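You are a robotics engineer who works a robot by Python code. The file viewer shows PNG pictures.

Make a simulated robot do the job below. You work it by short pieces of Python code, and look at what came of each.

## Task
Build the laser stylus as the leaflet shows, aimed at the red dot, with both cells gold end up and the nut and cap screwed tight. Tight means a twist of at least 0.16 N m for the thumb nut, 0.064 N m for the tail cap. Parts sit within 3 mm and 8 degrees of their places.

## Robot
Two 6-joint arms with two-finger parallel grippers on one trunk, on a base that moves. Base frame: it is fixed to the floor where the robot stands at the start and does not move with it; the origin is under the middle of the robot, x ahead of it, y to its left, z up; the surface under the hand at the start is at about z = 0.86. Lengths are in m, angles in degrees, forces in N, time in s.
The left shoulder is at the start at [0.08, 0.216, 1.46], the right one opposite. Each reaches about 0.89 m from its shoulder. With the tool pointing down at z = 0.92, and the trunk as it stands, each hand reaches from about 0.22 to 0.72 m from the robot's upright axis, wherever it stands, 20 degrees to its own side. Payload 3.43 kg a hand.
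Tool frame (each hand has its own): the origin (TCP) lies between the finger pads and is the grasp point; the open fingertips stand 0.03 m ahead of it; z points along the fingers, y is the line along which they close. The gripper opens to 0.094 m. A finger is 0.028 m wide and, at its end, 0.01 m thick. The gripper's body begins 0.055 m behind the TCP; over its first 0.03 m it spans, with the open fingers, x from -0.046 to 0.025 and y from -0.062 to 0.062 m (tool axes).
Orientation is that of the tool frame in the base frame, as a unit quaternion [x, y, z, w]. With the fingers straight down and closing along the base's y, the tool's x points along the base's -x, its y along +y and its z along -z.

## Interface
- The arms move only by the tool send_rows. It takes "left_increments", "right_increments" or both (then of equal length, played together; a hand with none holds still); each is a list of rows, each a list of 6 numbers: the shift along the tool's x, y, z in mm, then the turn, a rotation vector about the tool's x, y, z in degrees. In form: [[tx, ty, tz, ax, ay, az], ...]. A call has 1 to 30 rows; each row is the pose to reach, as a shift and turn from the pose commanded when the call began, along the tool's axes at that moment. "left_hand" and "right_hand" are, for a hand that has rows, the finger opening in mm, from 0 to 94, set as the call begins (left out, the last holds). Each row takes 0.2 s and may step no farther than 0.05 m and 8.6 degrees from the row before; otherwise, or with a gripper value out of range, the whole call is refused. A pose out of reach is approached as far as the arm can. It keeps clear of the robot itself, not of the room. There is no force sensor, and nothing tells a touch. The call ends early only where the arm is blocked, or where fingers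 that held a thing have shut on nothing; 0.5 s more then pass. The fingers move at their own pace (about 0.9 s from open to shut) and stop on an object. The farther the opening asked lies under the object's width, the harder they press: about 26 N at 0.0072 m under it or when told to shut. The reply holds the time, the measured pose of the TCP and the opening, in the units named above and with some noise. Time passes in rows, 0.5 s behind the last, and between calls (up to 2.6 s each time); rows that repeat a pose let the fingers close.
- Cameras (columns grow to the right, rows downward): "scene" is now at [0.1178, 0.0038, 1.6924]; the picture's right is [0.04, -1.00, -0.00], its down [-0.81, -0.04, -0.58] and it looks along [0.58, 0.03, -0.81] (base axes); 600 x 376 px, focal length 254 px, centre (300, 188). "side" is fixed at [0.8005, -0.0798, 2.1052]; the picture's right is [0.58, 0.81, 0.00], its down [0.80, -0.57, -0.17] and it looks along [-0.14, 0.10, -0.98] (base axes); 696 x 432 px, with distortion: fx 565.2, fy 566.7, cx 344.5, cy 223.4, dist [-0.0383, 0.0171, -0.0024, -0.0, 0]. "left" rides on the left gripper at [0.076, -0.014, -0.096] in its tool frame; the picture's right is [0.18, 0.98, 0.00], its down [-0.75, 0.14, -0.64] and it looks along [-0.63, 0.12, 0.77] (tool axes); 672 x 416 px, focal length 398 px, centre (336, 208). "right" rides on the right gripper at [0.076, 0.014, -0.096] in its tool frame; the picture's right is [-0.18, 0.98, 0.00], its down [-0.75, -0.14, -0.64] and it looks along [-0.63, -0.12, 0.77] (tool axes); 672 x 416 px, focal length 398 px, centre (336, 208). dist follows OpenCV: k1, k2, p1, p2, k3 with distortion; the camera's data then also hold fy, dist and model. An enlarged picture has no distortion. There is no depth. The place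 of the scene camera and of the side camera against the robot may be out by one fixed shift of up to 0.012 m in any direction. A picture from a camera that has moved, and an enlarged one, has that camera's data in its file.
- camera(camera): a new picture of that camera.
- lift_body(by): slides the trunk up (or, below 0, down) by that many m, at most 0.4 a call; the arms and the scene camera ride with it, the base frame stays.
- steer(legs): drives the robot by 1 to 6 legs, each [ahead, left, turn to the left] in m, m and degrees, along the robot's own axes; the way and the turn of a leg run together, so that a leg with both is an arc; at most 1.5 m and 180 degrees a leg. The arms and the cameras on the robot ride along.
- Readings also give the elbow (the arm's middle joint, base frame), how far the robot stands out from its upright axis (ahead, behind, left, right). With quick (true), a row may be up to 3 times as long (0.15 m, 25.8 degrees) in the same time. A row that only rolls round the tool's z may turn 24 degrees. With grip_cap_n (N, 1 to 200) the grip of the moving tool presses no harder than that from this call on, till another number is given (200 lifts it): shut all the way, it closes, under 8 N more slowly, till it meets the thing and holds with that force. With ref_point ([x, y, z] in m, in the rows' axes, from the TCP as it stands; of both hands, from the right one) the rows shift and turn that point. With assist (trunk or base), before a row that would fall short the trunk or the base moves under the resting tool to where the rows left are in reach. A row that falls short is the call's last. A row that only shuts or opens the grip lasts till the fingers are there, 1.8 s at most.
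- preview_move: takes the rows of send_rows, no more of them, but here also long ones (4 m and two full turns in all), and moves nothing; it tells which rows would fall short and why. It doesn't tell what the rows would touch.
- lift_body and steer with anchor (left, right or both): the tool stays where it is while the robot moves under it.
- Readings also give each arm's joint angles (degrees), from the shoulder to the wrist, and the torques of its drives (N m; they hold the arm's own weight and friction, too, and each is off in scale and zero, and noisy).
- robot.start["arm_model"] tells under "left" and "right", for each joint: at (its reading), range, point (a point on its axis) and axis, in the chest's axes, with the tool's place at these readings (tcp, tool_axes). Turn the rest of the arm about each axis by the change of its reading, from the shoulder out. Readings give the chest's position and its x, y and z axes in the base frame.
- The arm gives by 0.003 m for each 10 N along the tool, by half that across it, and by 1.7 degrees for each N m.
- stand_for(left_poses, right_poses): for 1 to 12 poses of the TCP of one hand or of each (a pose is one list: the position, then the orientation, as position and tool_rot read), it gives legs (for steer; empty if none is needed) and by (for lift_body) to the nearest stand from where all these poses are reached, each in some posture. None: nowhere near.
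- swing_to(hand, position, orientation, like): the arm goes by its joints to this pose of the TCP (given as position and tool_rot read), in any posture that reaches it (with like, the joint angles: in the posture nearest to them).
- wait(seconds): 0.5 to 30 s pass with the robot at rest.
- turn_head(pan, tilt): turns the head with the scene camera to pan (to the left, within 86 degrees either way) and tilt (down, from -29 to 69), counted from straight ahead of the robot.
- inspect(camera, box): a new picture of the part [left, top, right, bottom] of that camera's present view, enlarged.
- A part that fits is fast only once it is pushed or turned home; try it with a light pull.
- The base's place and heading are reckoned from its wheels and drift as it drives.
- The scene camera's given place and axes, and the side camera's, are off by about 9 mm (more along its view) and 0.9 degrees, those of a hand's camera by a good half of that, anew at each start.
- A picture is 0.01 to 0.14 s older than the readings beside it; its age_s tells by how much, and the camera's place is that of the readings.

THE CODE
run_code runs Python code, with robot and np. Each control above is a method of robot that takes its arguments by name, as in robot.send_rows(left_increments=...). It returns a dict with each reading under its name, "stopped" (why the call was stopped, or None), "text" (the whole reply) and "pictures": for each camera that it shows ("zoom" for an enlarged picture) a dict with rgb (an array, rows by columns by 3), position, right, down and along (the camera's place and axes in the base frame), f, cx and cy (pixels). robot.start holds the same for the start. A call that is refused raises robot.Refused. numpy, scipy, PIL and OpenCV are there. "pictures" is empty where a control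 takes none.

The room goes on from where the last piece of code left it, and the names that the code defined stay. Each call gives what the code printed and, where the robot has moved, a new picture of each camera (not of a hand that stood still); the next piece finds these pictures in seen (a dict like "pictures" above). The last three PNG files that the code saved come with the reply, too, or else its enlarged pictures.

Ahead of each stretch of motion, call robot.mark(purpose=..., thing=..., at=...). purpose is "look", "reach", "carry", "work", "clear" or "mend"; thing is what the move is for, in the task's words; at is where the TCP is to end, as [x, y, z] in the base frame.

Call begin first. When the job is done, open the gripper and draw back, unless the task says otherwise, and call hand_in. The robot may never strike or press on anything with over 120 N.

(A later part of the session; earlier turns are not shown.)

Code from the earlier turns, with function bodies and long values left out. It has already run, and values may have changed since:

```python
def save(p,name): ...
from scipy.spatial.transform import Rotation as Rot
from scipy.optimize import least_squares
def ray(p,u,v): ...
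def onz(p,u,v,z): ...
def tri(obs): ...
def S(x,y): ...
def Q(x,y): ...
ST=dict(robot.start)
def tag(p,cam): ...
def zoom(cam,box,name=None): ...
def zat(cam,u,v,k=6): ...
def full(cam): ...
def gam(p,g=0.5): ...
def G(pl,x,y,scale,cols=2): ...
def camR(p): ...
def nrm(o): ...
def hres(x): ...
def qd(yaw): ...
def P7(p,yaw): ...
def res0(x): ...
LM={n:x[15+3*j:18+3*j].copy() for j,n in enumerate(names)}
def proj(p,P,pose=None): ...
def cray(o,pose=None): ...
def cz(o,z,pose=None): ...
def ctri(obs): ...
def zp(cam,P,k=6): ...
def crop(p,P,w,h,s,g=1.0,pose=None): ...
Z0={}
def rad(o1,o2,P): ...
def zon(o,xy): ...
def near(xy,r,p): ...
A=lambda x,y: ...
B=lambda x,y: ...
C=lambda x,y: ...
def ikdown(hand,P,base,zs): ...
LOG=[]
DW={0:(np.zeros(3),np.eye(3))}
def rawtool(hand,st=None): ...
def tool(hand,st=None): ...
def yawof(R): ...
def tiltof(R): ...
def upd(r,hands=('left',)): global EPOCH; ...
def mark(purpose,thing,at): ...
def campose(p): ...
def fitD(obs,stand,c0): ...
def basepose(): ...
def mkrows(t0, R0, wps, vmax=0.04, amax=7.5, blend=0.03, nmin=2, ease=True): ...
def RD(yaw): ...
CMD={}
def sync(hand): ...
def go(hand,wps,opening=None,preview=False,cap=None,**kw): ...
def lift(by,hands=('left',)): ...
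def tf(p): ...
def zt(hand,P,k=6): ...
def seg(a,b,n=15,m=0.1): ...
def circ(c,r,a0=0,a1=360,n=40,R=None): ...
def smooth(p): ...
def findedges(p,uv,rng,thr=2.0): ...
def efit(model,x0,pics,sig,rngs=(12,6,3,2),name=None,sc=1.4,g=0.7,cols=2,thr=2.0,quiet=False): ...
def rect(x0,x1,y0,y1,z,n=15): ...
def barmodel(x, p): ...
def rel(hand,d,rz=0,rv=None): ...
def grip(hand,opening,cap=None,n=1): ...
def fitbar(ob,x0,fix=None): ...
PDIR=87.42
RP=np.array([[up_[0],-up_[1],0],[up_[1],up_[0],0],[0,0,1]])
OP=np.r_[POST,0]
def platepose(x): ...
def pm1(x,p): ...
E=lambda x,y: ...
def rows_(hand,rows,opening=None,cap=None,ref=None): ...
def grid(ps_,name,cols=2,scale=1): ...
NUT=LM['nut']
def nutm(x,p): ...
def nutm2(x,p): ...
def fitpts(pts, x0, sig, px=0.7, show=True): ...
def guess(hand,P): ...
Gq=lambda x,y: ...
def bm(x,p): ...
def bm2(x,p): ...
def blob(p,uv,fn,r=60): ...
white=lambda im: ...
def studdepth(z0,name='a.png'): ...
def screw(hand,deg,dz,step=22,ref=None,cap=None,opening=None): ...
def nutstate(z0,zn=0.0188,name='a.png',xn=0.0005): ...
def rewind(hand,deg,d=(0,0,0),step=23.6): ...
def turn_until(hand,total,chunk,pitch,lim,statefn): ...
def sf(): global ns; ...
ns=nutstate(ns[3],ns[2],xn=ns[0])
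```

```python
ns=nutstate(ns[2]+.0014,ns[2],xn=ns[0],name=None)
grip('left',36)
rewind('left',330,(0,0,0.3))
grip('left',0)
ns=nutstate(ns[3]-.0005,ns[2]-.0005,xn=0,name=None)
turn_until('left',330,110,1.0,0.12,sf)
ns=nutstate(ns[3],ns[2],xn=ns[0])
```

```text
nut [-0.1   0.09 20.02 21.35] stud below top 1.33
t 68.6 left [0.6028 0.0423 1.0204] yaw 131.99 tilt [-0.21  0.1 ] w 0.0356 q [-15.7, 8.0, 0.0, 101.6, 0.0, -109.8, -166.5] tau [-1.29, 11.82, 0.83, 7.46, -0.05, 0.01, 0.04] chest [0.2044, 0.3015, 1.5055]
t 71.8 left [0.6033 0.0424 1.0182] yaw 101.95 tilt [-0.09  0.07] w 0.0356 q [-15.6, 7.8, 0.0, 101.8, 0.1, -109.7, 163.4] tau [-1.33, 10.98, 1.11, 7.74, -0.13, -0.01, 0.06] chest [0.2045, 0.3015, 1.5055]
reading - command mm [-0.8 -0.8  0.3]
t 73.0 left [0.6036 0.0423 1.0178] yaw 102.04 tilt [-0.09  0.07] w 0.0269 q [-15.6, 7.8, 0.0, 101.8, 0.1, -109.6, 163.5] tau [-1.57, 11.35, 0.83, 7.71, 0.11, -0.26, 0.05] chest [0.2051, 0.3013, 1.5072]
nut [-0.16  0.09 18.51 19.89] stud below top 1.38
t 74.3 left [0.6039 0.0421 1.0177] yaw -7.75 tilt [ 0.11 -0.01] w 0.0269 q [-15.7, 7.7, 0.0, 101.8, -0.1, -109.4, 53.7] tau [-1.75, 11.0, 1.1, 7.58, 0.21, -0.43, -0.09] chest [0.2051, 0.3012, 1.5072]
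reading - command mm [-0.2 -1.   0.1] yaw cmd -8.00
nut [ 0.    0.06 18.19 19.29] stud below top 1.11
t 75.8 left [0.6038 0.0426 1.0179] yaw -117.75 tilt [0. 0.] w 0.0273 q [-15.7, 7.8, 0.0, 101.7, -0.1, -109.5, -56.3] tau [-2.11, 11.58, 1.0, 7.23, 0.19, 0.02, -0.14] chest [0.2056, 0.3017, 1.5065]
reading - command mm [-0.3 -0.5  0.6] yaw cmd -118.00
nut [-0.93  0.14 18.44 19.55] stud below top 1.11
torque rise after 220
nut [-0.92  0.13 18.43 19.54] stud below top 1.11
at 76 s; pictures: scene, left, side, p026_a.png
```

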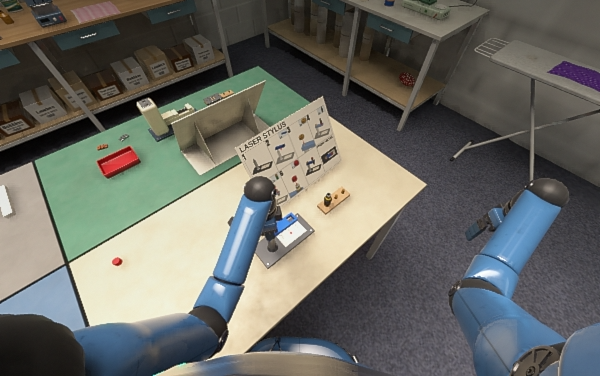

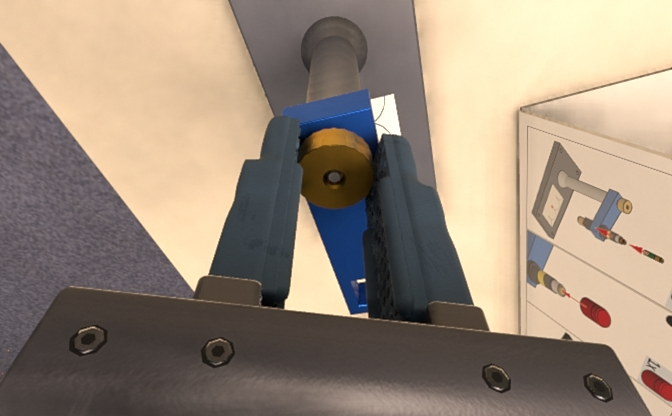

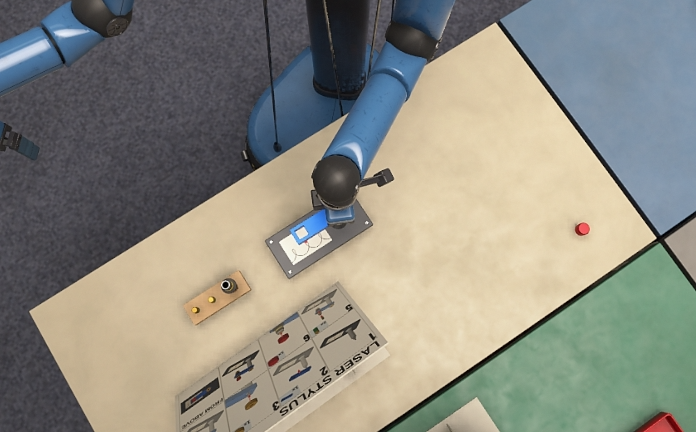

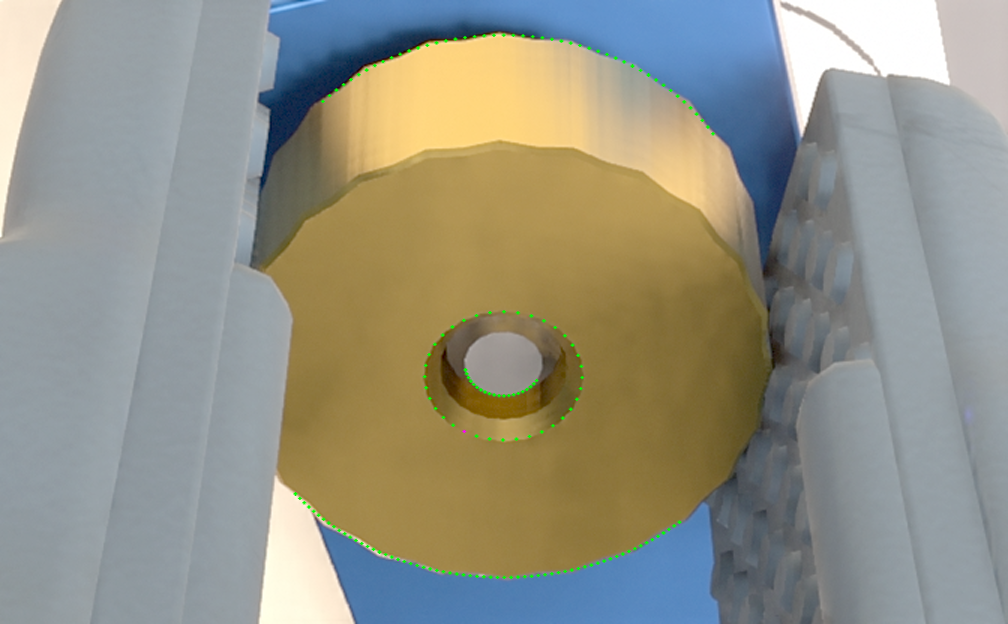

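```python
rows_('left',[[0,0,0,0,0,1],[0,0,-.1,0,0,3],[0,0,-.2,0,0,8],[0,0,-.2,0,0,15],[0,0,-.2,0,0,22],[0,0,-.2,0,0,27]],opening=0,cap=200)
ns=nutstate(ns[3],ns[2],xn=ns[0])
print(np.mean([l['left_joint torques'][6] for l in LOG[:25]]),np.std([l['left_joint torques'][6] for l in LOG[:25]]))
```

```text
t 77.3 left [0.6036 0.0418 1.0184] yaw -144.72 tilt [0.04 0.25] w 0.0269 q [-15.8, 7.9, 0.0, 101.5, -0.1, -109.6, -83.2] tau [-2.31, 11.43, 1.07, 7.01, 0.02, 0.01, -0.33] chest [0.2057, 0.3016, 1.5065]
reading - command mm [-0.5 -1.3  0.9]
nut [ 0.02  0.15 18.13 19.26] stud below top 1.13
0.0288 0.034677946882709185
at 77 s; pictures: scene, left, side, p027_a.png
```

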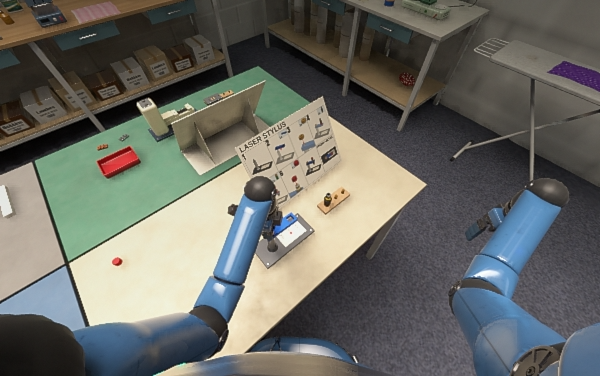

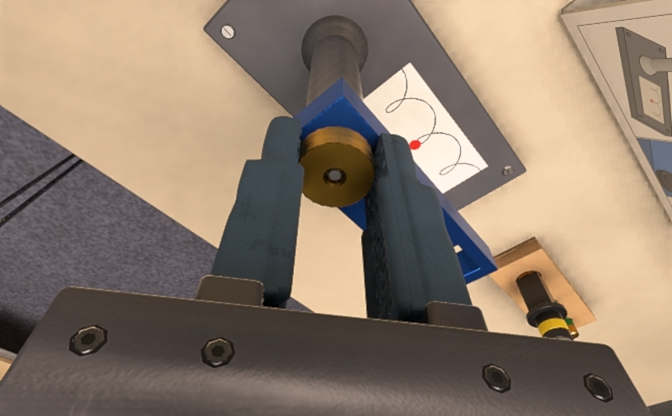

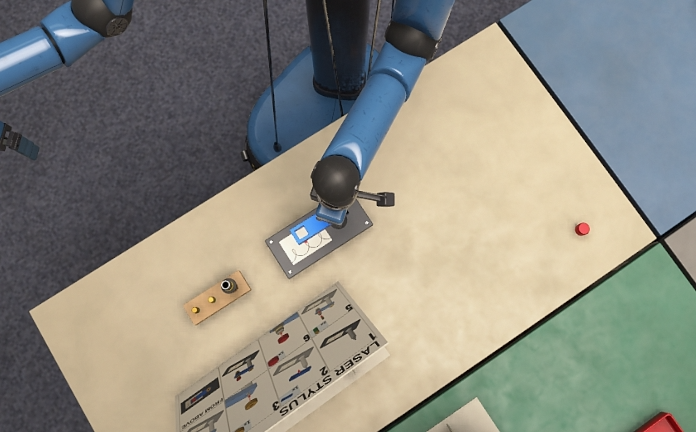

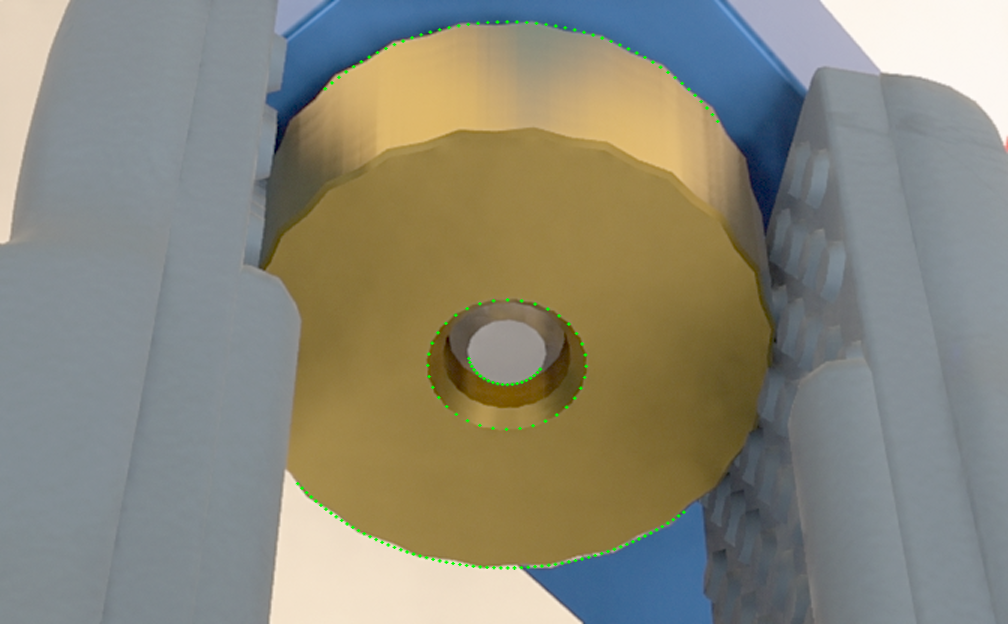

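```python
t=CMD['left'][0]
mark('clear','thumb nut',[t[0],t[1],1.042])
grip('left',50)
CAP=LM['cap']
mark('reach','tail cap',[CAP[0],CAP[1],0.893])
wp=[([t[0],t[1],1.042],CMD['left'][1]),([t[0]+0.07,t[1]+0.05,1.042],RD(-129)),([CAP[0]-0.01,CAP[1]-0.012,0.965],RD(-20)),([CAP[0],CAP[1],0.92],RD(-20))]
go('left',wp+[([CAP[0],CAP[1],0.891],RD(-20))],preview=True)
go('left',wp,blend=0.01)
t,R=tool('left');c0=R.T@(CAP-t);print(c0)
pc=[zt('left',c0+[0,0,.006],4)];grid([gam(p,.7) for p in pc],'a.png',1,2)
vv=[crop(zp(c,[0.602,0,0.98]),[0.602,0,0.98],900,700,s,.8) for c,s in(('scene',3.3),('side',2.1))];grid(vv,'b.png')
```

```text
t 78.1 left [0.6033 0.0413 1.0189] yaw -145.23 tilt [0.08 0.14] w 0.0495 q [-15.8, 7.8, 0.0, 101.7, -0.1, -109.7, -83.6] tau [-1.21, 11.93, 1.15, 7.59, -0.03, -0.08, -0.03] chest [0.2054, 0.3014, 1.5064]
22 every row is in reach
t 83.0 left [0.9347 0.469  0.9226] yaw -19.86 tilt [0.16 0.2 ] w 0.0495 q [54.2, 31.3, 0.0, 49.2, -0.2, -80.4, -28.2] tau [-1.31, 18.55, 0.95, 7.38, -0.02, 0.05, 0.0] chest [0.2054, 0.3014, 1.5064]
21 rows; reading - command mm [ 0.2 -1.3  2.6]
[0.0007 0.0009 0.0477]
at 83 s; pictures: scene, left, side, p028_a.png, p029_b.png
```

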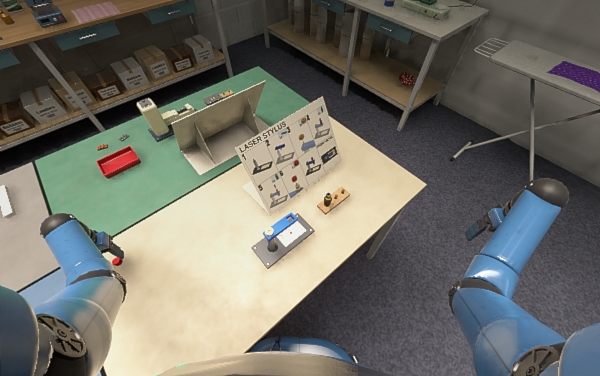

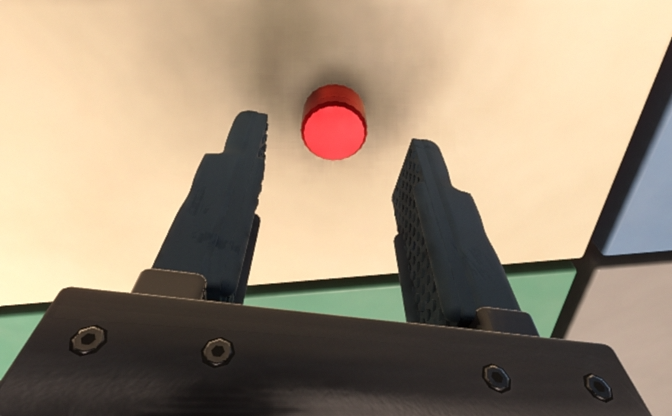

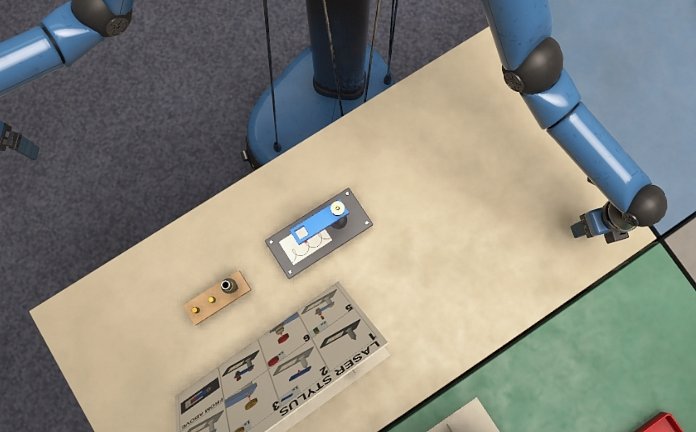

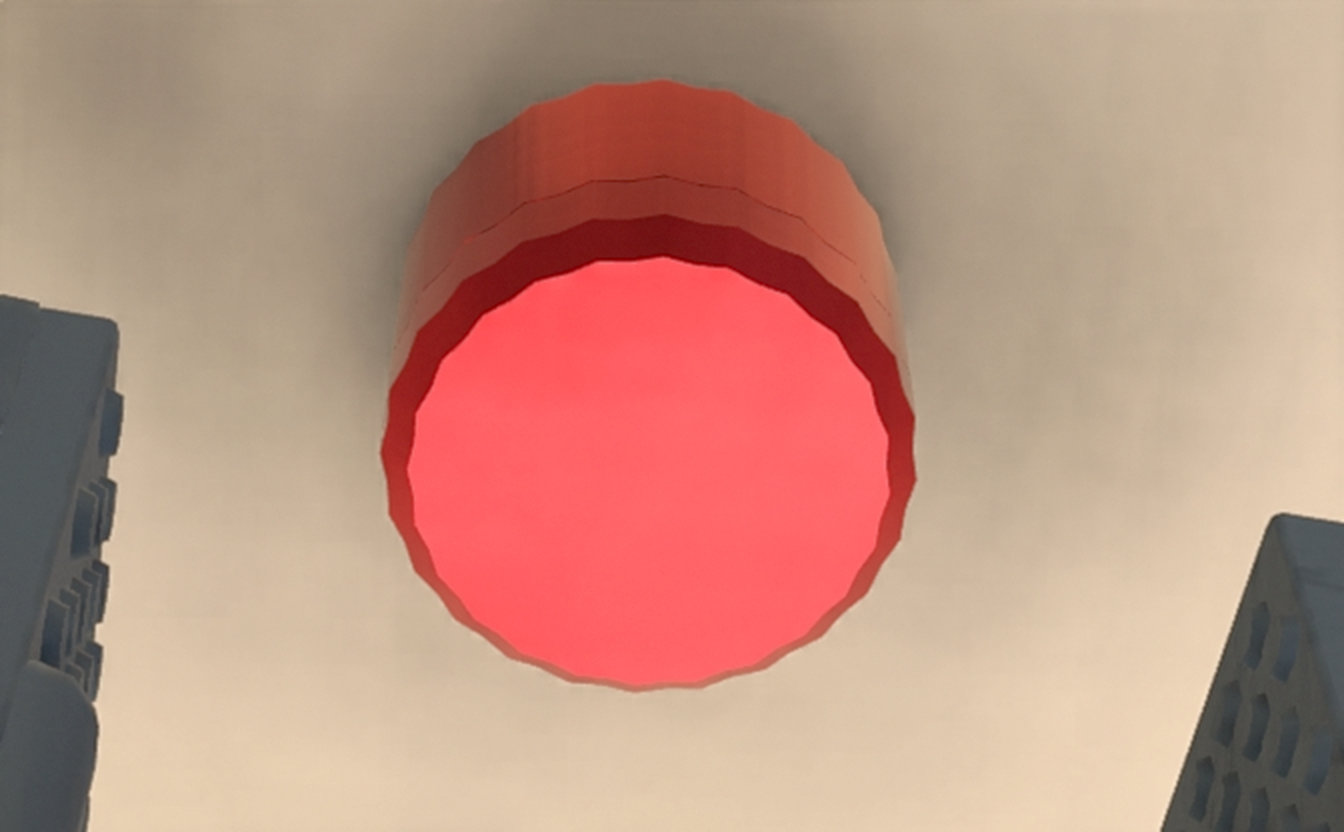

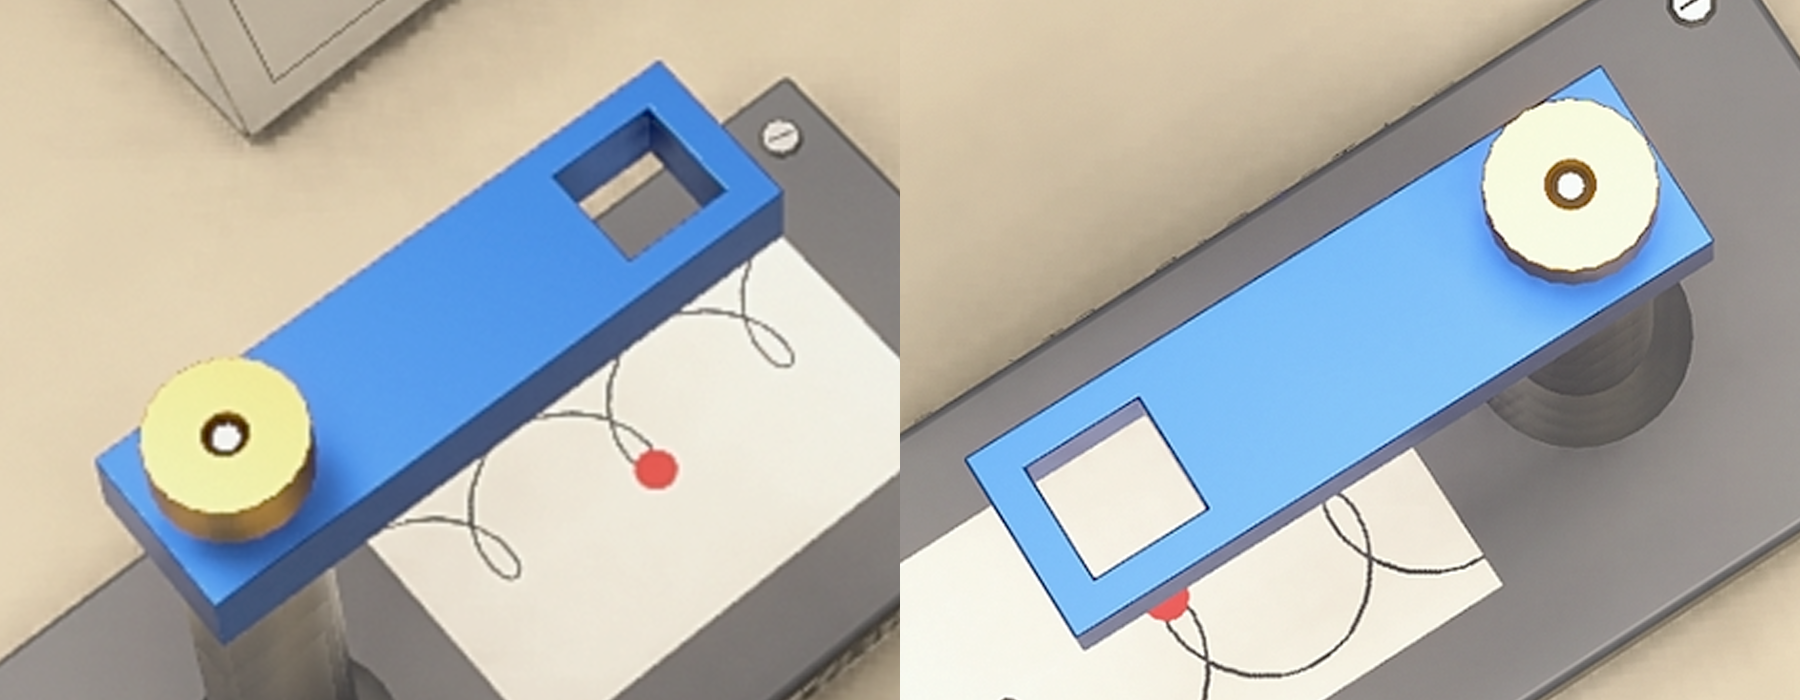

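```python
BHc=[cz(G(vv,*xy,1),0.985) for xy in((1024,468),(1140,396),(1210,509),(1095,580))];BH=np.mean(BHc,0);print('big hole',BH,RP.T@(BH-OP))
def capm(x,p): return [circ(x[:3],x[3],0,355,96),circ(x[:3]+[0,0,x[5]],x[4],70,270,96),circ(x[:3]+[0,0,x[6]],x[4],-65,45,48),circ(x[:3]+[0,0,x[5]],x[4],-65,45,48)]
c0=cz(G(pc,648,478,2,1),0.0468)
xc=efit(capm,np.r_[c0,.0118,.01324,.0015,.016],pc,[.003,.003,.003,.001,.00001,.001,.002],rngs=(6,4,3),name='a.png',sc=1.5)
tips=[(380,453),(389,513),(412,570),(454,619),(508,657),(570,682),(637,692),(703,687),(766,669),(822,636),(868,592),(901,539),(917,480),(914,418),(665,213)]
for rr in(13.25,13.5):
    s=least_squares(lambda x:[np.linalg.norm(cz(G(pc,*xy,2,1),x[2])[:2]-x[:2])*1000-rr for xy in tips],c0,x_scale=.001);print(s.x,s.fun.round(2))
xx=efit(lambda x,p:[circ([x[0],x[1],.875],x[2],0,355,96),circ([x[0],x[1],.8735],x[3],-10,170,60)],[*CAP[:2],.0118,.0132],[Z0['cap'][1]],[.001]*4,rngs=(2,1.5))
xx=efit(lambda x,p:[circ([x[0],x[1],.874],x[2],0,355,96)],[*NUT[:2],.0136],[Z0['nut'][1]],[.001]*3,rngs=(2,1.5))
```

```text
big hole [ 0.5996 -0.043   0.985 ] [-0.0848  0.0006  0.985 ]
n 288 mad px 0.62 
 x*1000 [ 1.75 -0.48 44.95 11.86 13.24  1.61 17.47] 
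 sd [0.09 0.02 0.17 0.02 0.01 0.05 0.09]
[ 0.0027 -0.0007  0.0449] [-0.04 -0.05  0.08  0.03 -0.    0.   -0.02 -0.04  0.02 -0.02 -0.    0.05  0.04 -0.05  0.01]
[ 0.0013 -0.0004  0.0475] [-0.04 -0.05  0.09  0.03 -0.    0.   -0.02 -0.04  0.02 -0.02 -0.    0.05  0.04 -0.05  0.01]
n 156 mad px 0.31 
 x*1000 [934.64 470.46  12.28  13.08] 
 sd [0.05 0.05 0.04 0.05]
n 96 mad px 0.24 
 x*1000 [891.31 322.87  13.48] 
 sd [0.04 0.04 0.03]
at 83 s; pictures: p030_a.png
```

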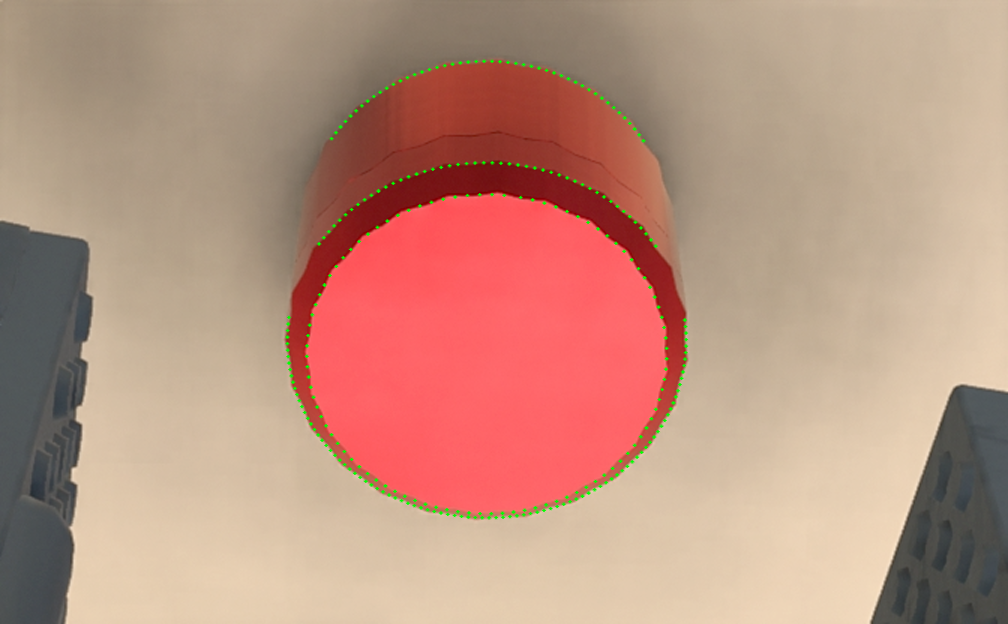

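```python
go('left',[rel('left',[0.0012,-0.0003,0.0293])],vmax=0.02)
CP=xc[3:]*(0.0459+0.0947)/(xc[2]+0.0947)
pc=[zt('left',[0,0,.023],4)]
xc2=efit(capm,np.r_[0,0,.0166,CP],pc,[.003,.003,.003,.00001,.00001,.00005,.0001],rngs=(14,8,4,3))
dx=float(np.clip(xc2[0]*700,-1.5,1.5));dy=float(np.clip(xc2[1]*700,-1.5,1.5))
if abs(dx)>0.35: rows_('left',[[dx,dy,0,0,0,0]]*3,opening=0)
else: grip('left',0)
pc=[zt('left',[0,0,.023],4)]
def capm2(x,p): return [circ(x[:3],x[3],-70,230,80),circ(x[:3]+[0,0,x[5]],x[4],125,225,48),circ(x[:3]+[0,0,x[6]],x[4],-55,45,48),circ(x[:3]+[0,0,x[5]],x[4],-55,45,48)]
xc3=efit(capm2,np.r_[0,0,xc2[2:]],pc,[.003,.003,.003,.00001,.00001,.00005,.0001],rngs=(14,8,4,3),name='a.png',sc=1.5)
```

```text
t 84.1 left [0.9334 0.4698 0.8908] yaw -19.98 tilt [0.04 0.23] w 0.0495 q [54.2, 34.0, 0.0, 38.6, -0.2, -72.6, -28.3] tau [-1.35, 17.93, 1.16, 7.33, -0.04, -0.01, 0.01] chest [0.2057, 0.3014, 1.5064]
4 rows; reading - command mm [ 0.1 -0.7  0.1]
n 288 mad px 0.71 
 x*1000 [ 0.05 -0.25 15.6  11.9  13.33  1.6  17.5 ] 
 sd [0.1  0.02 0.14 0.02 0.01 0.03 0.06]
t 85.0 left [0.9332 0.4702 0.8909] yaw -19.98 tilt [0.04 0.23] w 0.026 q [54.3, 34.0, 0.0, 38.7, -0.2, -72.6, -28.3] tau [-1.2, 17.66, 0.98, 7.13, -0.04, -0.03, 0.01] chest [0.2056, 0.3013, 1.5064]
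n 223 mad px 0.72 
 x*1000 [ 0.05  0.15 15.58 11.9  13.3   1.7  17.64] 
 sd [0.13 0.03 0.17 0.01 0.03 0.04 0.07]
at 85 s; pictures: scene, left, side, p031_a.png
```

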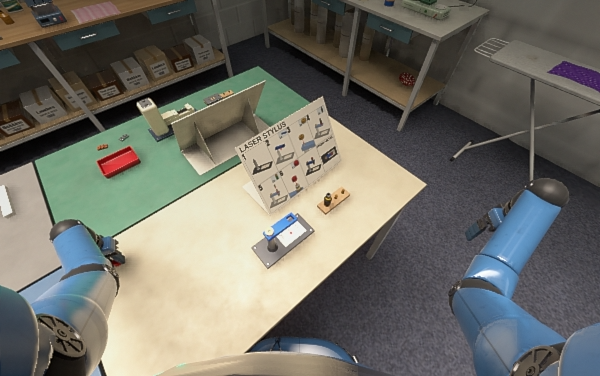

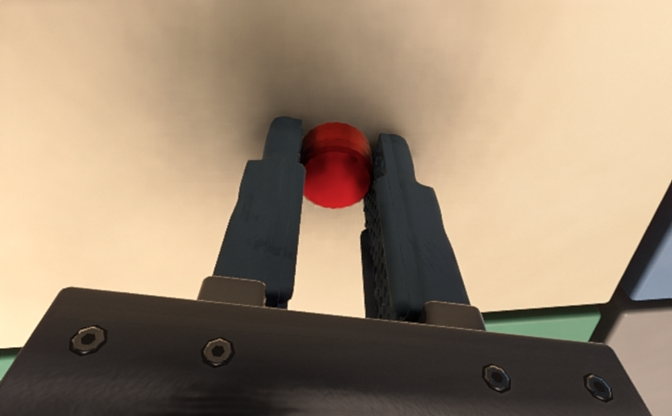

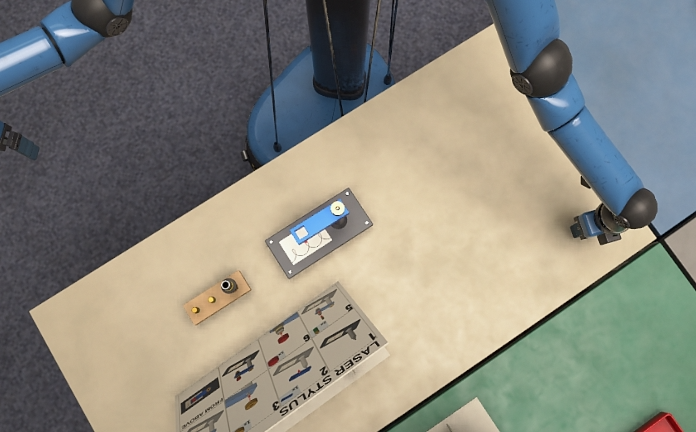

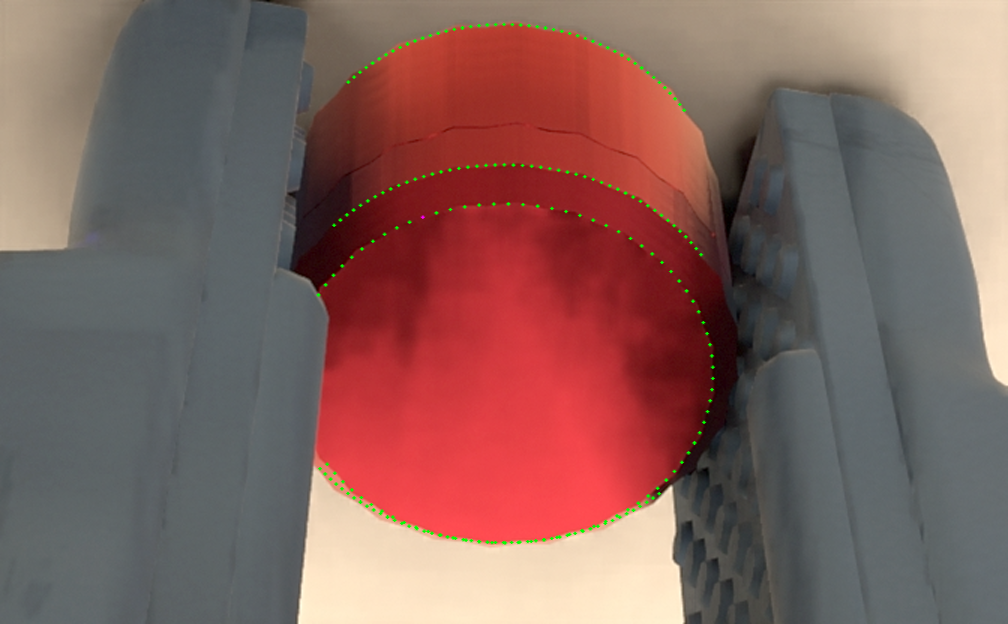

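```python
t=CMD['left'][0]
mark('carry','tail cap',[0.855,0.28,1.02])
go('left',[([t[0],t[1],0.94],CMD['left'][1]),([0.855,0.28,1.02],RD(22))])
mark('reach','laser barrel',[0.592,-0.2285,0.953])
r=robot.steer(legs=[[-0.072,-0.361,45.5]]);STAND=2;DW[2]=DW[1];upd(r,('left','right'));print(ST['robot x, y, heading'])
s2=zp('scene',LM['dot']+[0,0.03,0.02],6);s2b=zp('scene',LM['c1']+[0,0.01,0.01])
w=[crop(s2,[300,188],1000,750,2,.8),crop(s2b,[300,188],900,750,3,.7)]
grid(w,'a.png')
```

```text
t 87.4 left [0.8547 0.2801 1.0225] yaw 21.87 tilt [0.23 0.04] w 0.026 q [31.6, 16.7, 0.0, 90.4, -0.1, -106.9, 36.0] tau [-0.95, 14.53, 1.11, 7.3, 0.06, 0.01, 0.01] chest [0.2056, 0.3013, 1.5064]
9 rows; reading - command mm [-0.3  0.1  2.5]
t 90.3 left [0.4774 0.4508 1.0213] yaw 66.22 tilt [0.04 0.16] w 0.026 q [31.6, 16.7, 0.0, 90.4, -0.1, -106.9, 35.9] tau [-1.43, 14.63, 1.12, 7.24, 0.01, -0.06, 0.03] chest [0.01, 0.0065, 1.5071]
t 90.3 right [ 0.4529 -0.5594  1.0455] yaw -1.33 tilt [0. 0.] w 0.094 q [41.5, 27.1, 0.0, 78.5, 0.0, -105.6, -41.5] tau [0.99, 16.19, -0.03, 6.97, 0.02, 0.11, 0.09] chest [0.01, 0.0065, 1.5071]
[0.0103, 0.0067, -0.1]
at 90 s; pictures: scene, right, left, side, p032_a.png
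```

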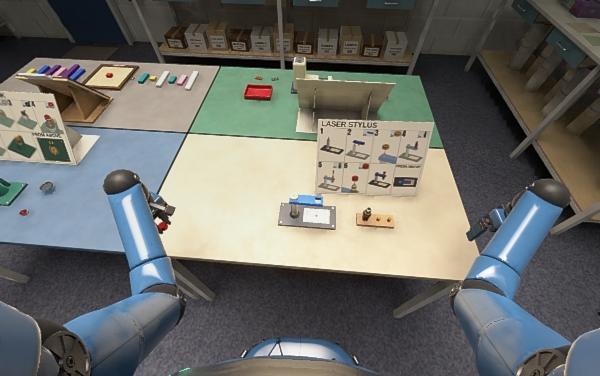

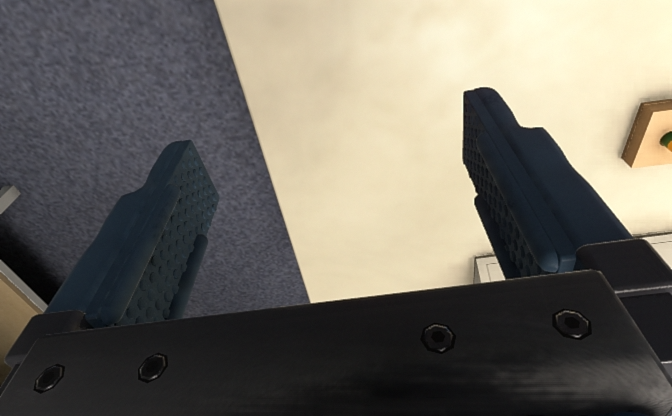

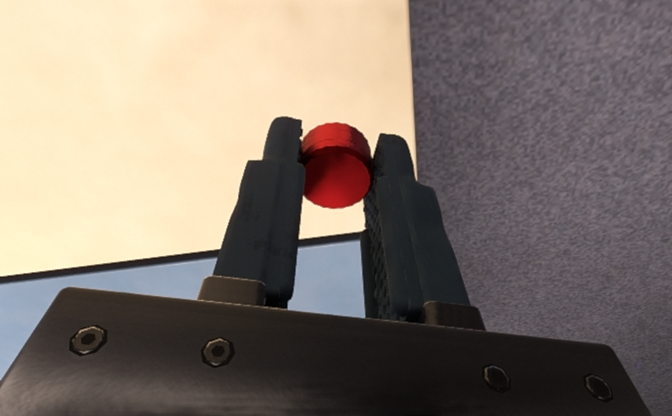

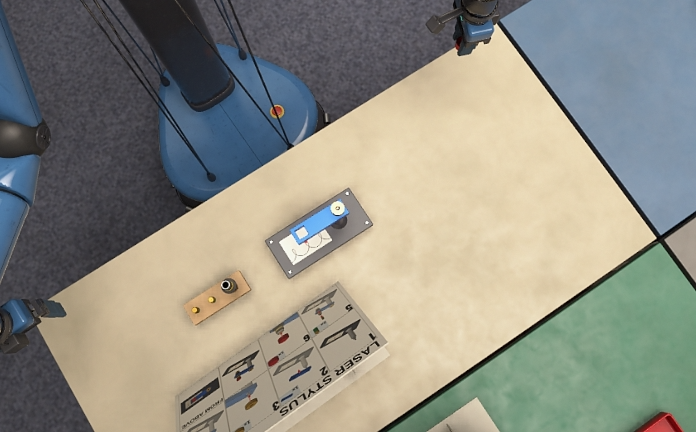

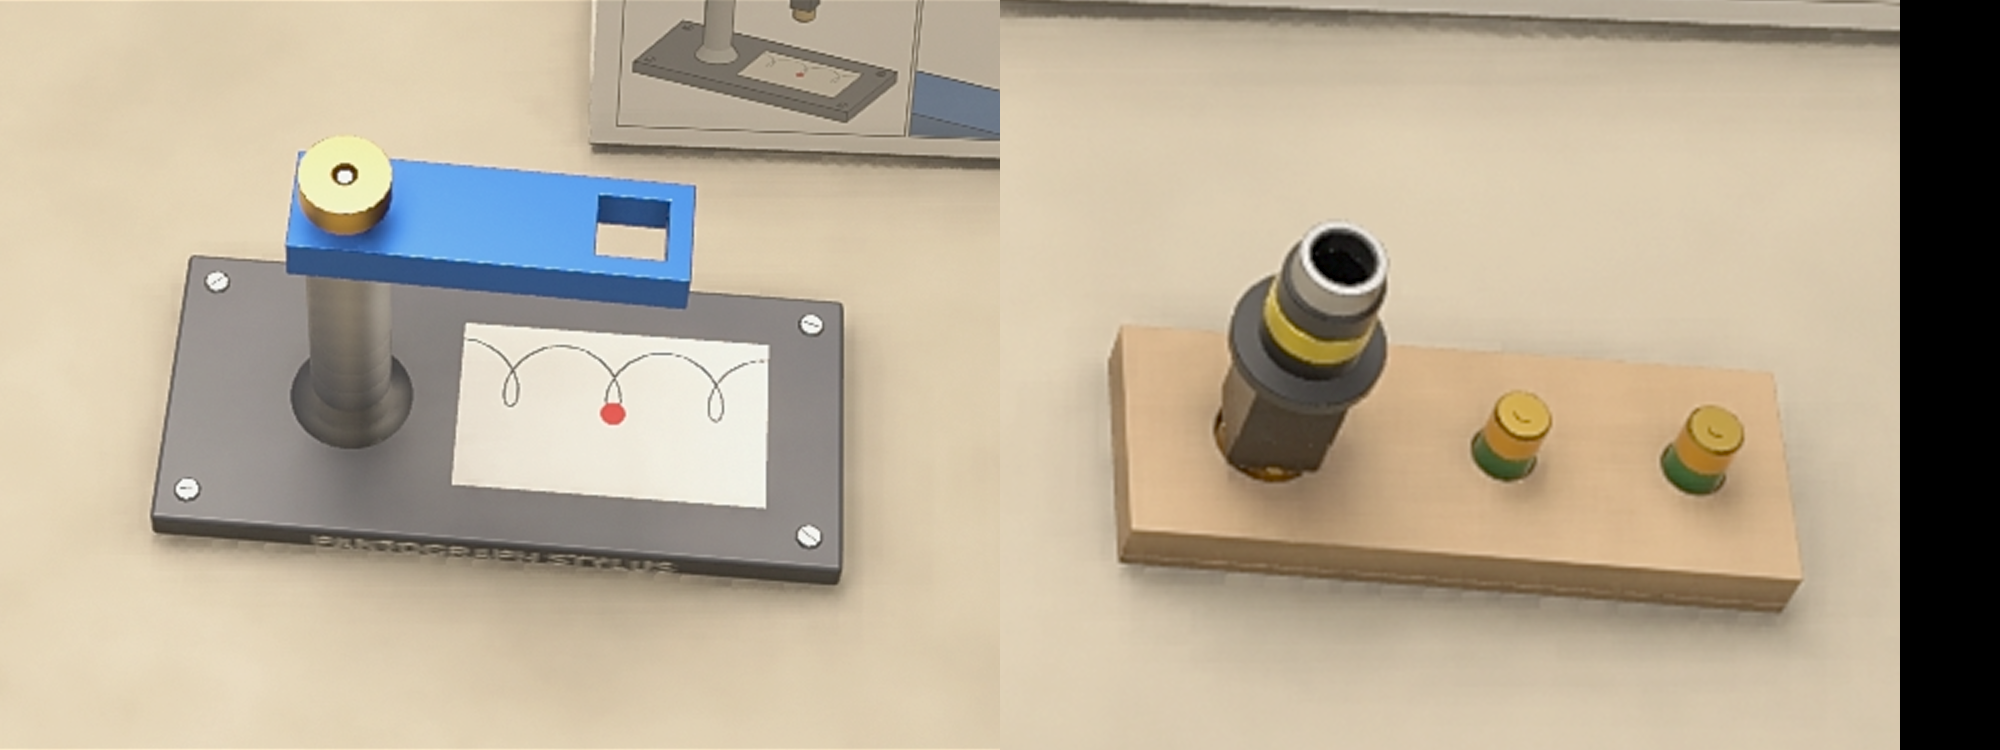

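```python
LM['barrel']=np.array([0.5919,-0.2285,0.9489]);LM['c1']=np.array([0.5895,-0.2785,0.8922]);LM['c2']=np.array([0.5877,-0.3185,0.8922])
O2=[(n,G(w,*xy,1)) for n,xy in dict(dot=(613,413.5),scr_fl=(217,281),scr_nl=(187,488),scr_fr=(811.5,324),scr_nr=(809,535.5),stud=(345,177),pap_fl=(465,323),pap_nl=(452,484.5),pap_fr=(769,346),pap_nr=(765.5,508.5),barrel=(1343,255),c1=(1523,414),c2=(1715,429)).items()]
fitD(O2,2,[0.6,-0.1]);sync('left');sync('right');print(basepose(),CMD['right'][0],yawof(CMD['right'][1]))
BRL=LM['barrel'];YW=PDIR-90
for P in([*BRL[:2],0.952],[*LM['c2'][:2],0.908],[*BH[:2],1.09]): print(ikdown('right',P,basepose(),1.506))
mark('reach','laser barrel',[*BRL[:2],0.952])
wp=[([BRL[0]-0.005,BRL[1]-0.015,1.02],RD(YW)),([*BRL[:2],0.988],RD(YW))]
go('right',wp,opening=46)
t,R=tool('right');b0=R.T@(BRL-t);print(b0)
pbr=[zt('right',b0+[0,0,.03],2.8)];grid([gam(p,.55) for p in pbr],'a.png',1,2.6)
```

```text
[-0.0099 -0.0058 -0.0092] [-0.   0.1 -0.1  0.1 -0.2  0.  -0.1 -0.   0.1  0.  -0.1  0.2 -0.1  0.1 -0.1 -0.2 -0.2 -0.5 -0.  -0.5  0.2  0.7  0.2 -0.   0.4 -0.2]
[np.float64(0.0011229362488692166), np.float64(0.006071206272919516), np.float64(-0.4058837424137588)] [ 0.4622 -0.554   1.0455] -0.41161318169062705
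{'az': np.float64(-2.1), 'j2': np.float64(26.7), 'j4': np.float64(62.4), 'j6': np.float64(-89.1), 'd': np.float64(0.513), 'D': np.float64(0.62), 'ez': np.float64(1.199)}
{'az': np.float64(-12.0), 'j2': np.float64(30.5), 'j4': np.float64(47.9), 'j6': np.float64(-78.5), 'd': np.float64(0.52), 'D': np.float64(0.652), 'ez': np.float64(1.213)}
{'az': np.float64(17.8), 'j2': np.float64(34.2), 'j4': np.float64(74.8), 'j6': np.float64(-108.9), 'd': np.float64(0.547), 'D': np.float64(0.586), 'ez': np.float64(1.227)}
t 93.2 right [ 0.59   -0.2316  0.9885] yaw -2.59 tilt [-0.   -0.11] w 0.0458 q [1.7, 25.9, 0.0, 70.3, -0.1, -96.1, 0.5] tau [1.15, 15.73, 0.18, 6.86, 0.18, 0.07, 0.03] chest [0.0103, 0.0064, 1.5072]
12 rows; reading - command mm [-1.9 -3.1  0.5]
[-0.0018  0.0033  0.0396]
at 93 s; pictures: scene, right, side, p033_a.png
```

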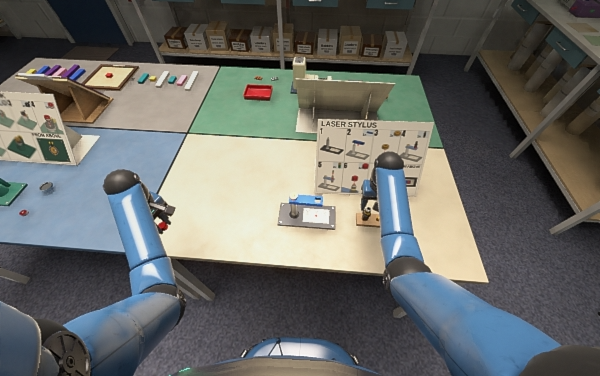

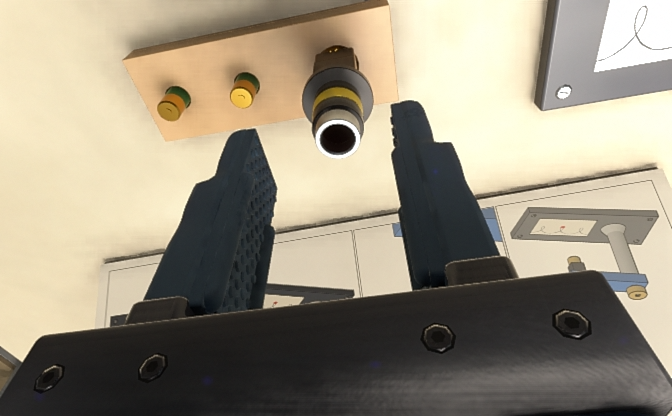

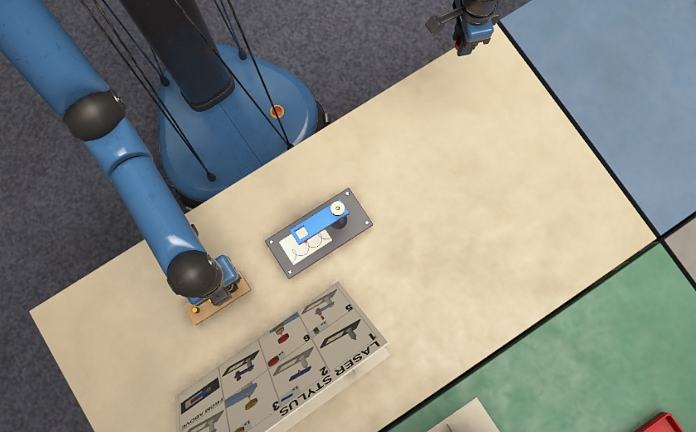

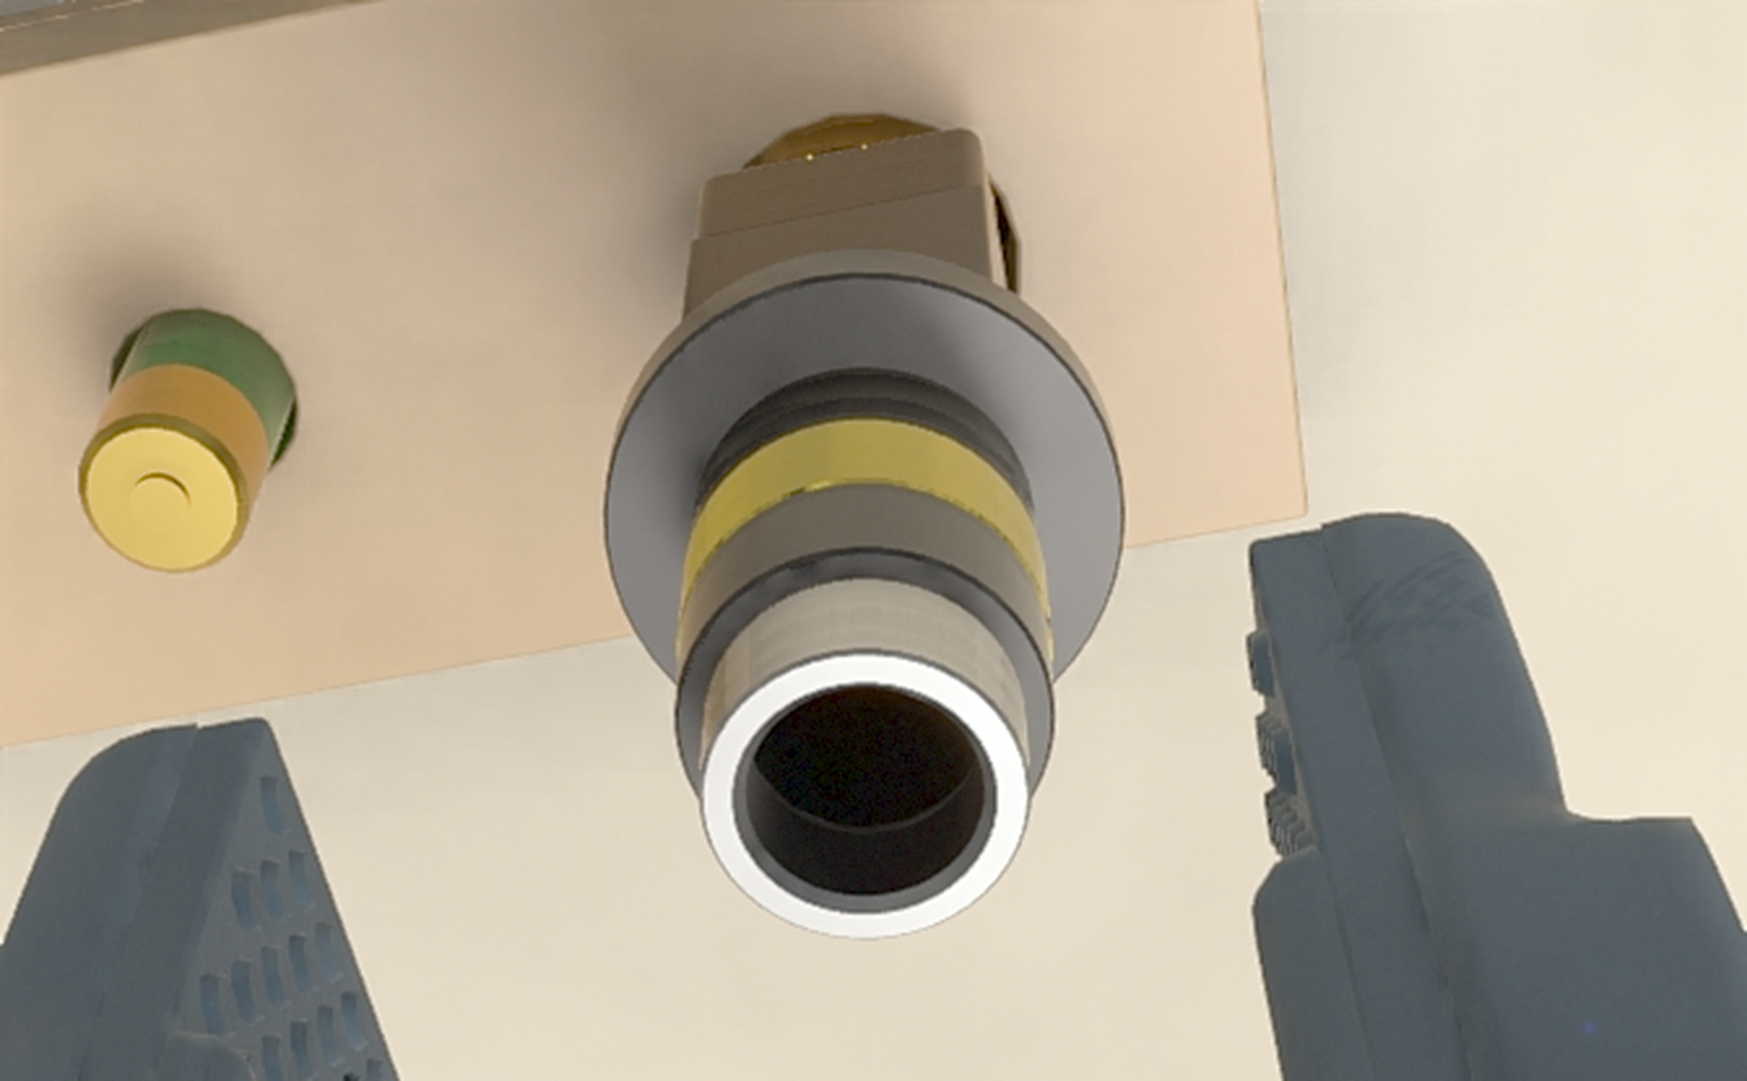

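```python
def brm(x,p):
    R=Rot.from_rotvec(x[3:6]).as_matrix();r1,r2,zc,zc2,ry,zy1,zy2,zq=x[6:14]
    cs=[circ((0,0,0),r1,0,355,60),circ((0,0,0),r2,0,355,60),circ((0,0,zc),.016,-125,-95,12),circ((0,0,zc),.016,95,135,16),circ((0,0,zc2),.016,-70,-40,12),circ((0,0,zc2),.016,50,80,12),
        circ((0,0,zy1),ry,-60,75,24),circ((0,0,zy2),ry,-60,75,24),seg((.01,-.009,zq),(.01,.009,zq),20,.02)]
    return [x[:3]+c@R.T for c in cs]
b0=cz(G(pbr,865,797,2.6,1),0.0396);print(b0)
for xy,z in(((800,160),.01),((860,420),.0111),((860,482),.0111),((860,272),.016),((860,249),.016)):
    c,d=cray(G(pbr,*xy,2.6,1));print((c+d*(b0[0]+z-c[0])/d[0])-b0)
xr=efit(brm,np.r_[b0,0,0,0,.0087,.0071,.0323,.035,.0111,.0155,.023,.071],pbr,[.003]*3+[.004,.004,.03]+[.0005,.0005,.001,.001,.0005,.002,.002,.002],rngs=(5,3,2),name='a.png',sc=2.6,g=.55)
t,R=tool('right');print(cz(G(pbr,161,502,2.6,1),xr[2]+.0567)-xr[:3],R.T@(LM['c1']-BRL))
```

```text
[-0.0018  0.0028  0.0396]
[ 0.01   -0.0024  0.07  ]
[0.0111 0.0019 0.0221]
[0.0111 0.0019 0.014 ]
[0.016  0.0029 0.031 ]
[0.016  0.0029 0.0346]
n 240 mad px 0.24 
 x*1000 [-2.15  2.76 39.7  -3.48  1.78 -6.45  8.54  7.01 32.2  35.77 10.82 15.52 23.76 70.96] 
 sd [ 0.27  0.05  0.46  1.02  3.81 10.33  0.04  0.03  0.27  0.4   0.07  0.2   0.22  0.66]
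[ 0.0001 -0.0499  0.0567] [ 0.0001 -0.0499  0.0568]
at 93 s; pictures: p034_a.png
```

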